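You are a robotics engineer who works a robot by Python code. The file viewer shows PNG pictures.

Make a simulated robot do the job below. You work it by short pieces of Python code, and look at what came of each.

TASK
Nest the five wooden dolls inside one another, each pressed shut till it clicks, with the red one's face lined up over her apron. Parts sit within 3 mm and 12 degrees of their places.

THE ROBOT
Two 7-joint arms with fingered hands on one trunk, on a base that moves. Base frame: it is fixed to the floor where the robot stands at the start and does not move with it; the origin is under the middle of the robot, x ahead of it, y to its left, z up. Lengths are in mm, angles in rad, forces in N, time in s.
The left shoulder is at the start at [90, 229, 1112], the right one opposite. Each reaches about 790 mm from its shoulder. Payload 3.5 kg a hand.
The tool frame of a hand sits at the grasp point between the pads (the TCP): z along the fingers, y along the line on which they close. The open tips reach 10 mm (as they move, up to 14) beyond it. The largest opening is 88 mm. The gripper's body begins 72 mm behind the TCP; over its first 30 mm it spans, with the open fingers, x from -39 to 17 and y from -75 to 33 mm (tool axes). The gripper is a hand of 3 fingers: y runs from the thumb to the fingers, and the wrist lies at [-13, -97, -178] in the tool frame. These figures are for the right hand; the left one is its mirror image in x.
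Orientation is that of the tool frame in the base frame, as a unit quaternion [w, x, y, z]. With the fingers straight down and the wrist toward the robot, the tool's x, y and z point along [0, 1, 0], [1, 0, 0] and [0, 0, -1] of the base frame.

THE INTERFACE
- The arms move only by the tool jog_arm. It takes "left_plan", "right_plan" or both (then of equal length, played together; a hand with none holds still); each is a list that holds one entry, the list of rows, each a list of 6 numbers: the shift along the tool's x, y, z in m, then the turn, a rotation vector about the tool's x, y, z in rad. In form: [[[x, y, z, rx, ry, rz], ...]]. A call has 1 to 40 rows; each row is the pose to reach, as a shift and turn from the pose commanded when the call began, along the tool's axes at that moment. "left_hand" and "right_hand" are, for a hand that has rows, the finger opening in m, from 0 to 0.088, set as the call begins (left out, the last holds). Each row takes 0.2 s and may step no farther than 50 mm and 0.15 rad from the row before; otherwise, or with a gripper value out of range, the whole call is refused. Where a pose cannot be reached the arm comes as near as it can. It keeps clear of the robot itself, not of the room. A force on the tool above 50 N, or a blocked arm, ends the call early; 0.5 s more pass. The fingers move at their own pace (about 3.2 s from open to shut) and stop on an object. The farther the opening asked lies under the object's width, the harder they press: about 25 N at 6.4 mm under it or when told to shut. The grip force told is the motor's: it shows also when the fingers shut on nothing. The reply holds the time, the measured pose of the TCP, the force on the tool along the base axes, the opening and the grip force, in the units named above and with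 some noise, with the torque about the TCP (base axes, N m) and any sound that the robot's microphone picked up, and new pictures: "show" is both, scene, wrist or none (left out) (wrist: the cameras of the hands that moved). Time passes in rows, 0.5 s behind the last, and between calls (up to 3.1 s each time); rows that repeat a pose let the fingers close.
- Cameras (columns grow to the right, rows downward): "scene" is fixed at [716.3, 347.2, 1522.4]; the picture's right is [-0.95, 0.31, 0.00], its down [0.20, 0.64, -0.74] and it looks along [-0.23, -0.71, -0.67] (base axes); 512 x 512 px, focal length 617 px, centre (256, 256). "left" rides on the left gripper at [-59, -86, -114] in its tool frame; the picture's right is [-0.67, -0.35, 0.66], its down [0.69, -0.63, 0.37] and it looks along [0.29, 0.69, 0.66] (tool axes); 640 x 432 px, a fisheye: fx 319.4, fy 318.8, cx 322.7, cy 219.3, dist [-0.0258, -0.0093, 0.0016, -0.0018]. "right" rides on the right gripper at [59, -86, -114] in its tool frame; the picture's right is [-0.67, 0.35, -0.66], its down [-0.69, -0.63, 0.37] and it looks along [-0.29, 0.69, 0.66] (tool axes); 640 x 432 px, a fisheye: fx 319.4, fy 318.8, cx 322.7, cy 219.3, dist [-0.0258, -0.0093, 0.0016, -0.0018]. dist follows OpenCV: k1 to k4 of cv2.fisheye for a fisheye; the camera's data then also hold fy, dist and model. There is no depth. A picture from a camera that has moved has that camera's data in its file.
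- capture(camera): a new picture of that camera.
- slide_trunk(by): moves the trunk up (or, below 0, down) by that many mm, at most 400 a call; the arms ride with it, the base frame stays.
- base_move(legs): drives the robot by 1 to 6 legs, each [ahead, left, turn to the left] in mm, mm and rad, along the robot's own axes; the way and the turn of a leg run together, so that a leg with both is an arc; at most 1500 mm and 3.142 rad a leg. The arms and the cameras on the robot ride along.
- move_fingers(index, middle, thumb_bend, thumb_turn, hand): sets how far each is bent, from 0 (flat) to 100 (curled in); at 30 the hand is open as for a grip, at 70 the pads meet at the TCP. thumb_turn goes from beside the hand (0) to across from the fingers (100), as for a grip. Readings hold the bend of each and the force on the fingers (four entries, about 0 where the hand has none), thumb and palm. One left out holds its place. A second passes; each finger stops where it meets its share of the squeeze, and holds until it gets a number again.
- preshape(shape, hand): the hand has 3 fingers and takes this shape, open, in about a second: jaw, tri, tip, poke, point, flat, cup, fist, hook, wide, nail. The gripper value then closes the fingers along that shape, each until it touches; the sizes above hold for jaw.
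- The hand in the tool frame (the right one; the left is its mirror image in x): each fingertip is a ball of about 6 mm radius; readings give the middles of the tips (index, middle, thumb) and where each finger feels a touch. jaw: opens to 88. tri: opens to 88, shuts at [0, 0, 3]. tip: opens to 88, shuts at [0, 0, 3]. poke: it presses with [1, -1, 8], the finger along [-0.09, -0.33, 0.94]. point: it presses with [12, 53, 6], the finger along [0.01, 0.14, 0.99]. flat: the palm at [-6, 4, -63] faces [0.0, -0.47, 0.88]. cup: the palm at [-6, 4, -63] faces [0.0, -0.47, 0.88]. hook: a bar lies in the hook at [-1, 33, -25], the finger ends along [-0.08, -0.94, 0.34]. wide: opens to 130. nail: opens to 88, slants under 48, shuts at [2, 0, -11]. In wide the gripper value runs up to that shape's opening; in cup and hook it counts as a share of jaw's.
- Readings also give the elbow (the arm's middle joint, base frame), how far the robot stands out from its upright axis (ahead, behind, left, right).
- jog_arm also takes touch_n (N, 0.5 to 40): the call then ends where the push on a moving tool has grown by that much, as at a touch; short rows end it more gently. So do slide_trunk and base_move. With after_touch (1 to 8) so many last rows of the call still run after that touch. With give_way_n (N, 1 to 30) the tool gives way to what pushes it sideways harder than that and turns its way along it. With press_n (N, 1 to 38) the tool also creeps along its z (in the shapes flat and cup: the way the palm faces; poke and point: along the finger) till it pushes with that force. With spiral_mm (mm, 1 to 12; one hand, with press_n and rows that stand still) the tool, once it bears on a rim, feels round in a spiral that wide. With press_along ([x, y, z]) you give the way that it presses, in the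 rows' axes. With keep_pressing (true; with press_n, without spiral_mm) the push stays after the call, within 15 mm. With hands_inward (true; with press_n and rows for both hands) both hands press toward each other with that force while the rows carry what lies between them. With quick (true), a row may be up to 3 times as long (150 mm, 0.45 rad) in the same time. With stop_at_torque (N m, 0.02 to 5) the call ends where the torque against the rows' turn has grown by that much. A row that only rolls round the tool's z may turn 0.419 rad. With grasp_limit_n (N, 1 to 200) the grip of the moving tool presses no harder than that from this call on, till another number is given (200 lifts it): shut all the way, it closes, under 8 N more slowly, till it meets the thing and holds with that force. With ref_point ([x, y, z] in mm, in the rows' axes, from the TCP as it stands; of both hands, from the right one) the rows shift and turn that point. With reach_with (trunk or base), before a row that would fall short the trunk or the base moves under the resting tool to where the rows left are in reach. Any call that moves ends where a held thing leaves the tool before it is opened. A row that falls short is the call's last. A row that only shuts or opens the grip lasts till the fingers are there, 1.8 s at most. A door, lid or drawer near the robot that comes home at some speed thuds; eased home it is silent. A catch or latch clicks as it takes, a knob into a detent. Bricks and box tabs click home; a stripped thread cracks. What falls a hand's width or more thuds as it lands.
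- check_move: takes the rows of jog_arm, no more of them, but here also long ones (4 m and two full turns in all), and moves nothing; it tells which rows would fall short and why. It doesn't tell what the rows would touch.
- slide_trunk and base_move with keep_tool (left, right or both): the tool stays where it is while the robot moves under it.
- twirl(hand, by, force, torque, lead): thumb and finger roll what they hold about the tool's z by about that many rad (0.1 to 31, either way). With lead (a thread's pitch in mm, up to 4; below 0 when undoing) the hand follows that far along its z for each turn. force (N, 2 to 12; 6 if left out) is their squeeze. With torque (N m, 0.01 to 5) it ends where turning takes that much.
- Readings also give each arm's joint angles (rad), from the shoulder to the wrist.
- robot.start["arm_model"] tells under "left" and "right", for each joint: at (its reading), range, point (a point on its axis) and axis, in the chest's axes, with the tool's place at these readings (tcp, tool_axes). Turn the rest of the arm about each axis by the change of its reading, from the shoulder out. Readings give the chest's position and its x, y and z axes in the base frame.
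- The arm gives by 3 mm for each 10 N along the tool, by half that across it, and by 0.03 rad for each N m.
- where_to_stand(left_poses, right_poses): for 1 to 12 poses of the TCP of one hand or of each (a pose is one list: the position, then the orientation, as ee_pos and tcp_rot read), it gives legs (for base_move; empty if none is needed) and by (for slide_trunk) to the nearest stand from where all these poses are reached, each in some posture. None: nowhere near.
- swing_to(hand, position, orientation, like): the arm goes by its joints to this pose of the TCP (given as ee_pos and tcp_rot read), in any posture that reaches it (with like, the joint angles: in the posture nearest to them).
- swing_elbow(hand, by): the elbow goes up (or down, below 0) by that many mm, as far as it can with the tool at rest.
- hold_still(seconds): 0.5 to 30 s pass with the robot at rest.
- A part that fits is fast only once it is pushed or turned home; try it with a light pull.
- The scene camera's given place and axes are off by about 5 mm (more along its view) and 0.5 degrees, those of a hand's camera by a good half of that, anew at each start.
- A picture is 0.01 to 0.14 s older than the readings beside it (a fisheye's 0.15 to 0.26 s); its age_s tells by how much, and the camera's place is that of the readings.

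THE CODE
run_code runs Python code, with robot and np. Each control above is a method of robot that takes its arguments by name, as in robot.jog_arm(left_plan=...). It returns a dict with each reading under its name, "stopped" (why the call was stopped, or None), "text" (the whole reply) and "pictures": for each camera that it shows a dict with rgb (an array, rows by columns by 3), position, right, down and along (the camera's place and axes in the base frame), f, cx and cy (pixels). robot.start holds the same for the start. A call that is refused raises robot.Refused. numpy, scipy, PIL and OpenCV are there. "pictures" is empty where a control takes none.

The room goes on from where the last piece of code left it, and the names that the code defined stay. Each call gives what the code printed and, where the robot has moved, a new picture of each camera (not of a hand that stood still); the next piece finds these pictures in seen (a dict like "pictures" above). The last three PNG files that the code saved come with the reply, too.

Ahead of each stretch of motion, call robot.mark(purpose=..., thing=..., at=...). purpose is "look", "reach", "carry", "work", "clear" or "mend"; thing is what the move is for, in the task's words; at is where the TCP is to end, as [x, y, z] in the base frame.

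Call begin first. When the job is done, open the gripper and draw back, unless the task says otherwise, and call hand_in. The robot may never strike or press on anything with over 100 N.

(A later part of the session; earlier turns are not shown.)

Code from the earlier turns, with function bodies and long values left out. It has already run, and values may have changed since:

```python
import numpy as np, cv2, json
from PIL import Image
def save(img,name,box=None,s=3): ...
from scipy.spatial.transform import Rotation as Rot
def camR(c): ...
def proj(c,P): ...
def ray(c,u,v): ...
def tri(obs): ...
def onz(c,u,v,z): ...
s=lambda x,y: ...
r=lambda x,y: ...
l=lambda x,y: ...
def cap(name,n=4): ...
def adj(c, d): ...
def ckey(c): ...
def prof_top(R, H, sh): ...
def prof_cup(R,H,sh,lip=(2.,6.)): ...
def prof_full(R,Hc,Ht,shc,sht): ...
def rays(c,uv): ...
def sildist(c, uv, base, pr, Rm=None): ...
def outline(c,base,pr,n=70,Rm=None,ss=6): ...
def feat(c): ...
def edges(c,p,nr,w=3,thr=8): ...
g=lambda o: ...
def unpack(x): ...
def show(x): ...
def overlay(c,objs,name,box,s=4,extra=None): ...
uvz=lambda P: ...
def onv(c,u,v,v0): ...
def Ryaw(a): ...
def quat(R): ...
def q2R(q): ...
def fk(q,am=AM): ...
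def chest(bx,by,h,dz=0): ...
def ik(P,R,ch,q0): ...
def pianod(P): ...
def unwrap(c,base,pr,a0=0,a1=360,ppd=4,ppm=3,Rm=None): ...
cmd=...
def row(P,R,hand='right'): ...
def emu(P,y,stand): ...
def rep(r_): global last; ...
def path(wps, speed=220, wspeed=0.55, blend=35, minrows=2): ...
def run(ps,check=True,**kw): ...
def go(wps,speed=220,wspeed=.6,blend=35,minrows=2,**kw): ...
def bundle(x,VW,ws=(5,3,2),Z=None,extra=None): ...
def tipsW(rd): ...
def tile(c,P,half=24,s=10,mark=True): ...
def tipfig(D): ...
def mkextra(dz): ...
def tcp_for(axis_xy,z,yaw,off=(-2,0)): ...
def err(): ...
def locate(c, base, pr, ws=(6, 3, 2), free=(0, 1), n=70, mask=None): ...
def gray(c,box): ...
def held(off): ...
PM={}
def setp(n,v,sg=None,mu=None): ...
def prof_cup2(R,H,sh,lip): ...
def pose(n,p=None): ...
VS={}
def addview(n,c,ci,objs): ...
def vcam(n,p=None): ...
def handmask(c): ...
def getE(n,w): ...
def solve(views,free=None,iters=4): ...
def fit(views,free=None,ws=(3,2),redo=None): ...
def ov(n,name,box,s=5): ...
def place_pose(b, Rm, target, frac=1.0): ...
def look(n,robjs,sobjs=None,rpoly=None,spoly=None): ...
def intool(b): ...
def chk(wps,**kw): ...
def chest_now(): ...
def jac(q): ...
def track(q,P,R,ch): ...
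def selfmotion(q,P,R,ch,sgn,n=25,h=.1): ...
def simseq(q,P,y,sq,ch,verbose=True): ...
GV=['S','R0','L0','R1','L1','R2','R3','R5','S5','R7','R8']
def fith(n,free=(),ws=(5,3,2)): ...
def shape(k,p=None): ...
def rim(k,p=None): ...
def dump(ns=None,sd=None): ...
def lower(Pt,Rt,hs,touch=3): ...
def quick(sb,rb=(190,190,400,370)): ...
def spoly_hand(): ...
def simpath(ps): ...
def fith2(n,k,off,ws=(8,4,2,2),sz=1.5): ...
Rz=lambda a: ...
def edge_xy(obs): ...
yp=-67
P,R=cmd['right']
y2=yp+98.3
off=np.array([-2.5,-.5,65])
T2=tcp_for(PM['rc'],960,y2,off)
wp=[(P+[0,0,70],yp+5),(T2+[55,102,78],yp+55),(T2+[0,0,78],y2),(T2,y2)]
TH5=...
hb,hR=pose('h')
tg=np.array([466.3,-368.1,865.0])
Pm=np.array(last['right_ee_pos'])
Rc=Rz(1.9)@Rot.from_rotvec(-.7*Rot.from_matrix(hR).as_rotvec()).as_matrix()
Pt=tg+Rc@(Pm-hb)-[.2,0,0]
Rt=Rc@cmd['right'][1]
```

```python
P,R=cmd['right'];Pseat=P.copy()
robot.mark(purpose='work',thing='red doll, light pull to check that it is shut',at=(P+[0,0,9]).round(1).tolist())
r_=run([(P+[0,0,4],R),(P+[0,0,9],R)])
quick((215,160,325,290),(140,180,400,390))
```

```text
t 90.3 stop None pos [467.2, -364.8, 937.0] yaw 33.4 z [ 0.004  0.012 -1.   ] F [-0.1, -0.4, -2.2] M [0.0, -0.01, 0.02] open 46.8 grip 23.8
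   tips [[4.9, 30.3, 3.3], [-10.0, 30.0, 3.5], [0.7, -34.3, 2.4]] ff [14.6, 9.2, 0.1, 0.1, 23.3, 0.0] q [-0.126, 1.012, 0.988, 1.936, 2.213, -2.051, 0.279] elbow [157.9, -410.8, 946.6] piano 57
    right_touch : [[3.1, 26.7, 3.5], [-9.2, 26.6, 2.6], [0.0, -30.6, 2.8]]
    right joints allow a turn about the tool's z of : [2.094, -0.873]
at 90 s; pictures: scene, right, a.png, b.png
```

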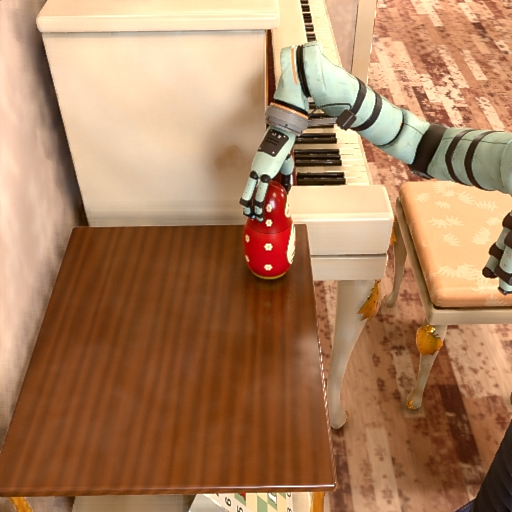

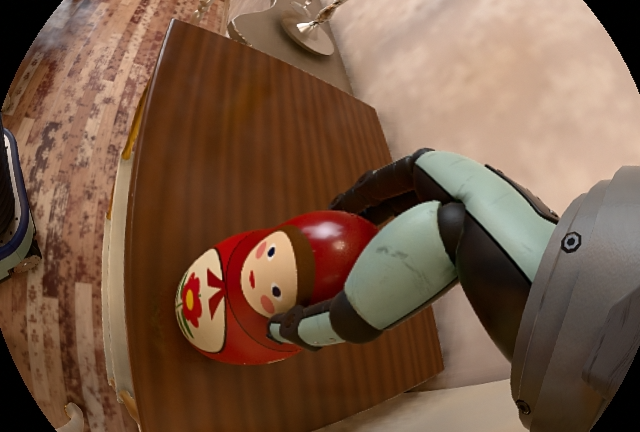

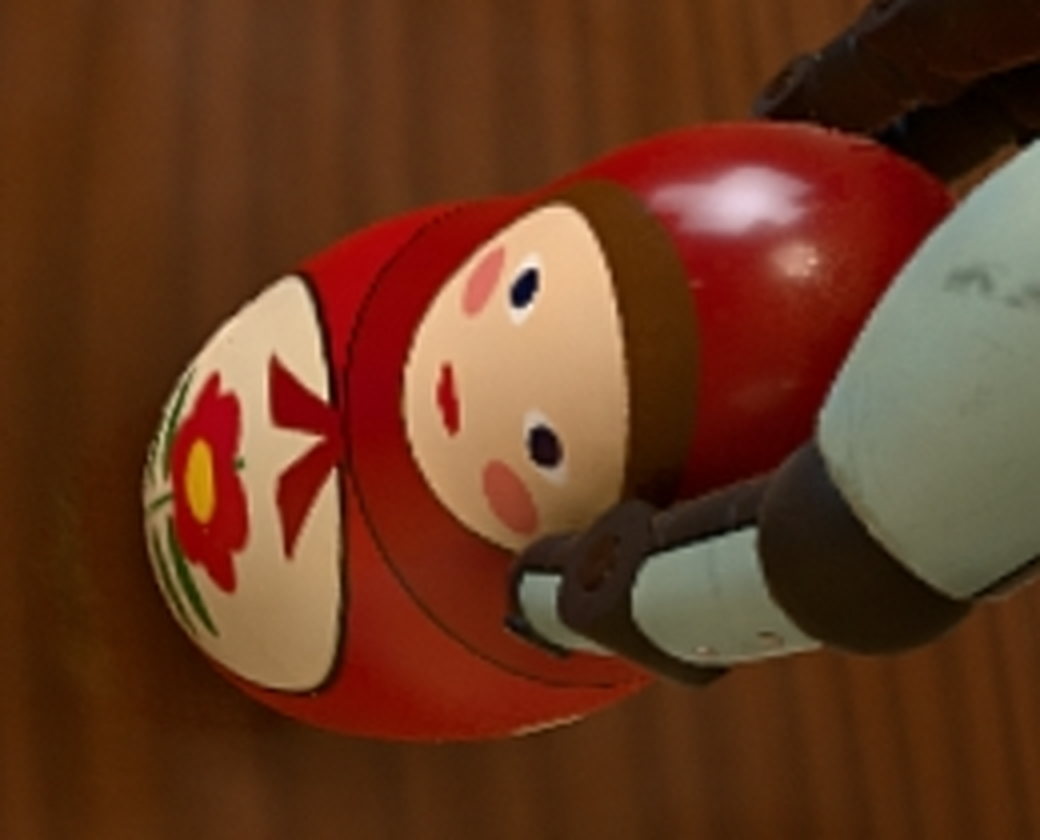

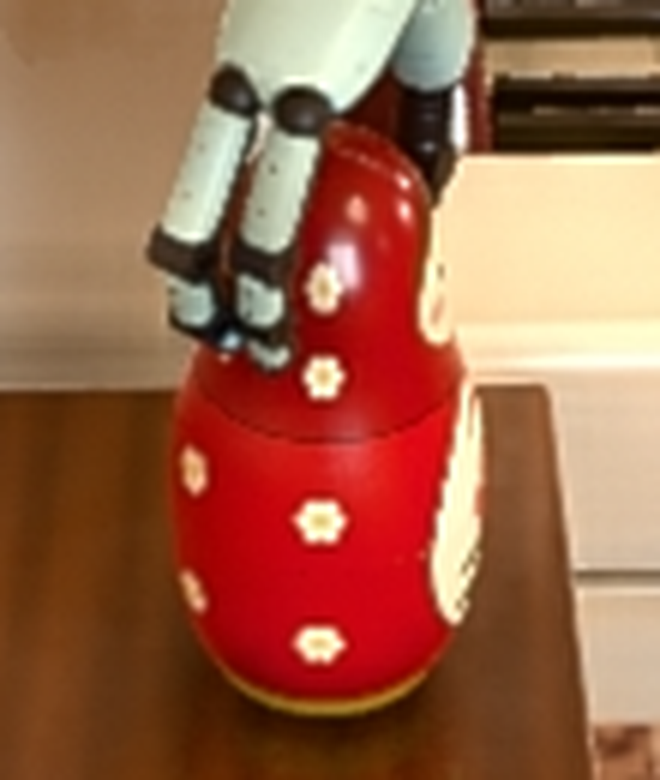

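```python
robot.mark(purpose='carry',thing='nested red doll back onto the table',at=Pseat.round(1).tolist())
r_=lower(Pseat,R,(5,2,0,-1),touch=3.5)
P,R=cmd['right'];E_=np.array([400,-325,1040.])
if last['right_ee_pos'][2]<930.5:
    robot.mark(purpose='clear',thing='nested red doll',at=E_.tolist())
    r_=run([(P,R)],check=False,right_hand=0.070)
    wp=[(P+[0,0,78],27),(E_,0)];simpath(path(wp,150,.55,25))
    r_=go(wp,speed=150,wspeed=.55,blend=25,right_hand=0.088)
    look('21',[('r','h')],[('r','h')]);setp('h',[*PM['rc'],802.8,0,0],[3,3,1,.03,.03]);fith('21',ws=(6,3,2))
    hb,hR=pose('h')
    Image.fromarray(np.hstack([unwrap(vcam('R21'),hb,shape('r'),100,230,5,Rm=hR),unwrap(vcam('S21'),hb,shape('r'),10,140,5,Rm=hR)])).save('c.png')
    save(VS['R21']['c']['rgb'],'a.png',(180,210,400,380),4);ov('S21','b.png',(215,160,325,290),6)
```

```text
t 92.0 stop stopped in row 4 (right hand): the force on the tool changed by as much as was asked; the commanded pose now lies on the row's line, as far along as the tool got pos [468.0, -364.5, 929.0] yaw 33.4 z [ 0.004  0.012 -1.   ] F [0.4, 1.0, 2.0] M [0.0, -0.01, -0.01] open 46.8 grip 23.9
   tips [[4.9, 30.3, 3.3], [-10.0, 30.0, 3.5], [0.7, -34.3, 2.4]] ff [14.6, 9.5, 0.0, 0.0, 23.2, 0.0] q [-0.122, 0.993, 0.977, 1.937, 2.192, -2.044, 0.262] elbow [158.4, -406.4, 939.0] piano 57
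    right_touch : [[2.9, 27.0, 4.5], [-9.0, 26.8, 3.3], [0.5, -30.7, 2.5]]
    right joints allow a turn about the tool's z of : [2.094, -0.873]
    stopped in row 4 (right hand) : the force on the tool changed by as much as was asked; the commanded pose now lies on the row's line, as far along as the tool got
t 93.2 stop None pos [467.9, -364.6, 928.7] yaw 33.4 z [ 0.004  0.012 -1.   ] F [0.7, 0.7, 0.8] M [-0.02, -0.01, 0.02] open 71.7 grip 0.1
   tips [[5.3, 41.0, 4.0], [-9.7, 40.9, 2.8], [-0.1, -41.5, 2.9]] ff [0.1, 0.0, 0.0, 0.0, 0.0, 0.0] q [-0.122, 0.991, 0.977, 1.937, 2.192, -2.044, 0.262] elbow [159.1, -409.6, 939.7] piano 57
    left_mean force : [-0.08, 0.0, -0.17]
    right_mean force : [0.3, 0.02, 0.41]
    right joints allow a turn about the tool's z of : [2.094, -0.873]
sim q [-0.53  1.19  1.45  2.31  2.26 -2.05  1.14] elbow [ 105. -438. 1035.] margin 0.20 piano 58 lowest elbow 944
t 95.4 stop None pos [400.5, -324.1, 1038.7] yaw -0.2 z [-0.003 -0.003 -1.   ] F [-1.3, 0.8, 0.7] M [-0.02, -0.03, -0.02] open 82.3 grip 0.0
   tips [[5.0, 49.3, 2.0], [-8.9, 50.0, 2.9], [-0.6, -50.4, 1.7]] ff [0.0, 0.0, 0.1, 0.0, 0.1, 0.0] q [-0.559, 1.194, 1.464, 2.318, 2.257, -2.028, 1.147] elbow [101.7, -437.8, 1042.2] piano 187
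    right joints allow a turn about the tool's z of : [1.222, -1.047]
median px 0.34
h [ 467.774 -368.127  802.561    0.007    0.003] [0.647 0.943 0.759 0.006 0.006]
vR21 [-0.    -0.    -0.    -0.26   0.124 -0.414] [0.003 0.003 0.003 0.886 1.111 1.1  ]
in tool [-43.2  68.1 236.1] err [ 0.5  0.9 -1.3]
at 95 s; pictures: scene, right, c.png, a.png, b.png
```

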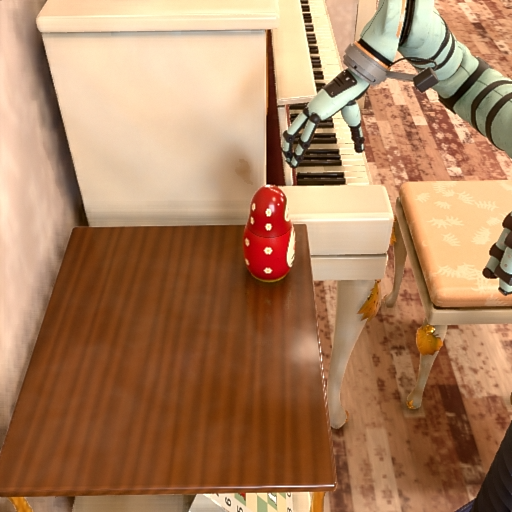

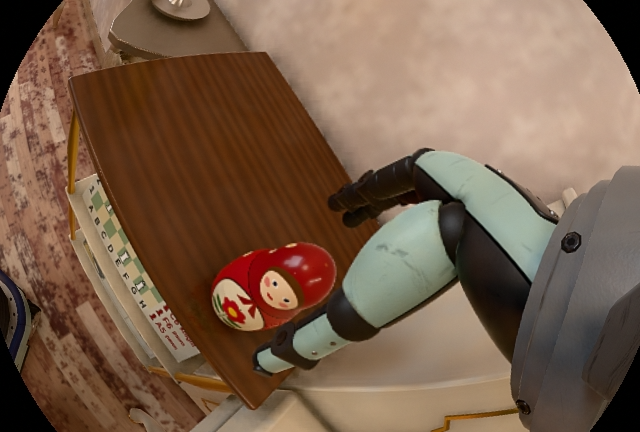

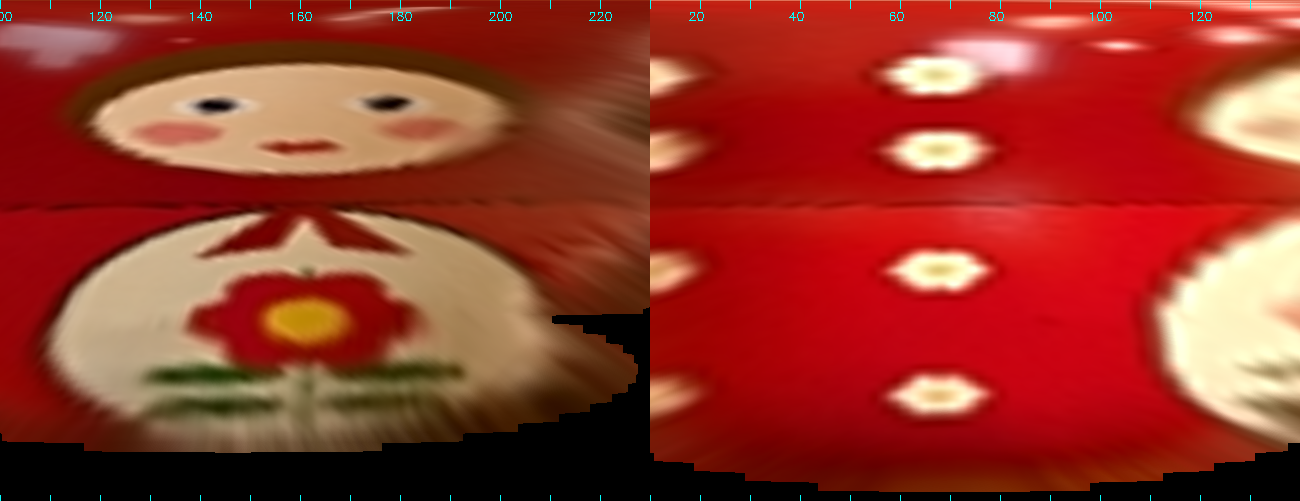

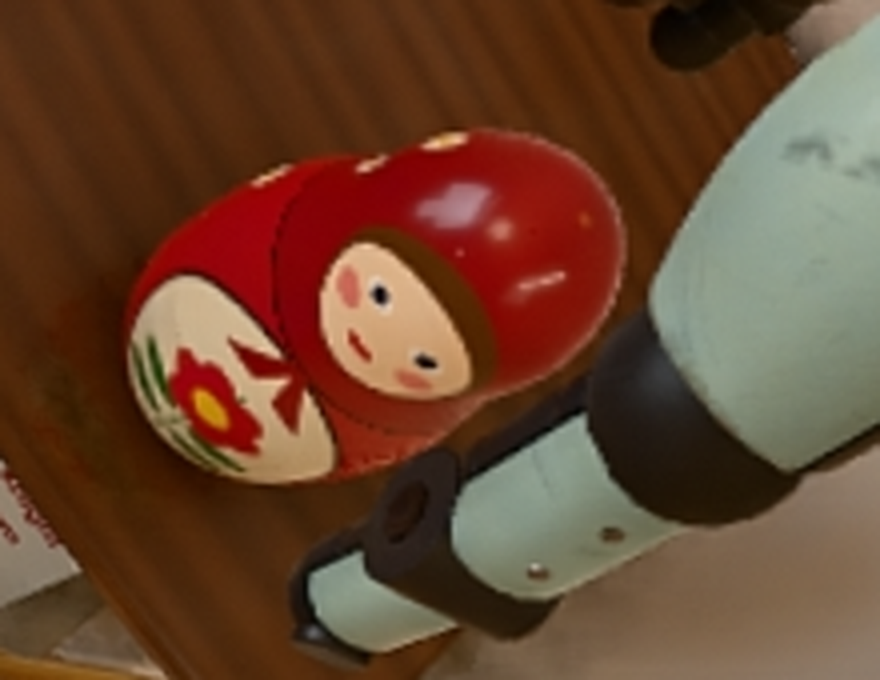

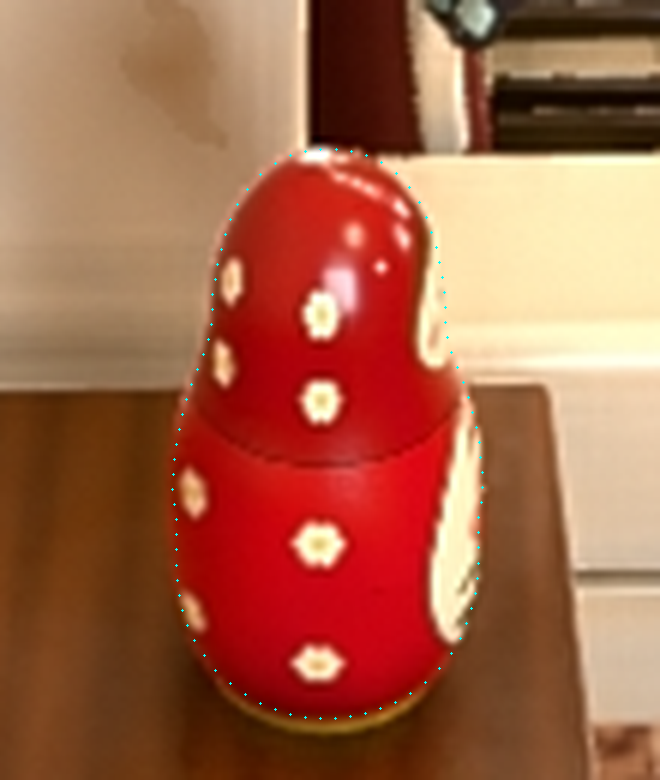

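Request:
hand_in()

```text
Handed in.
```

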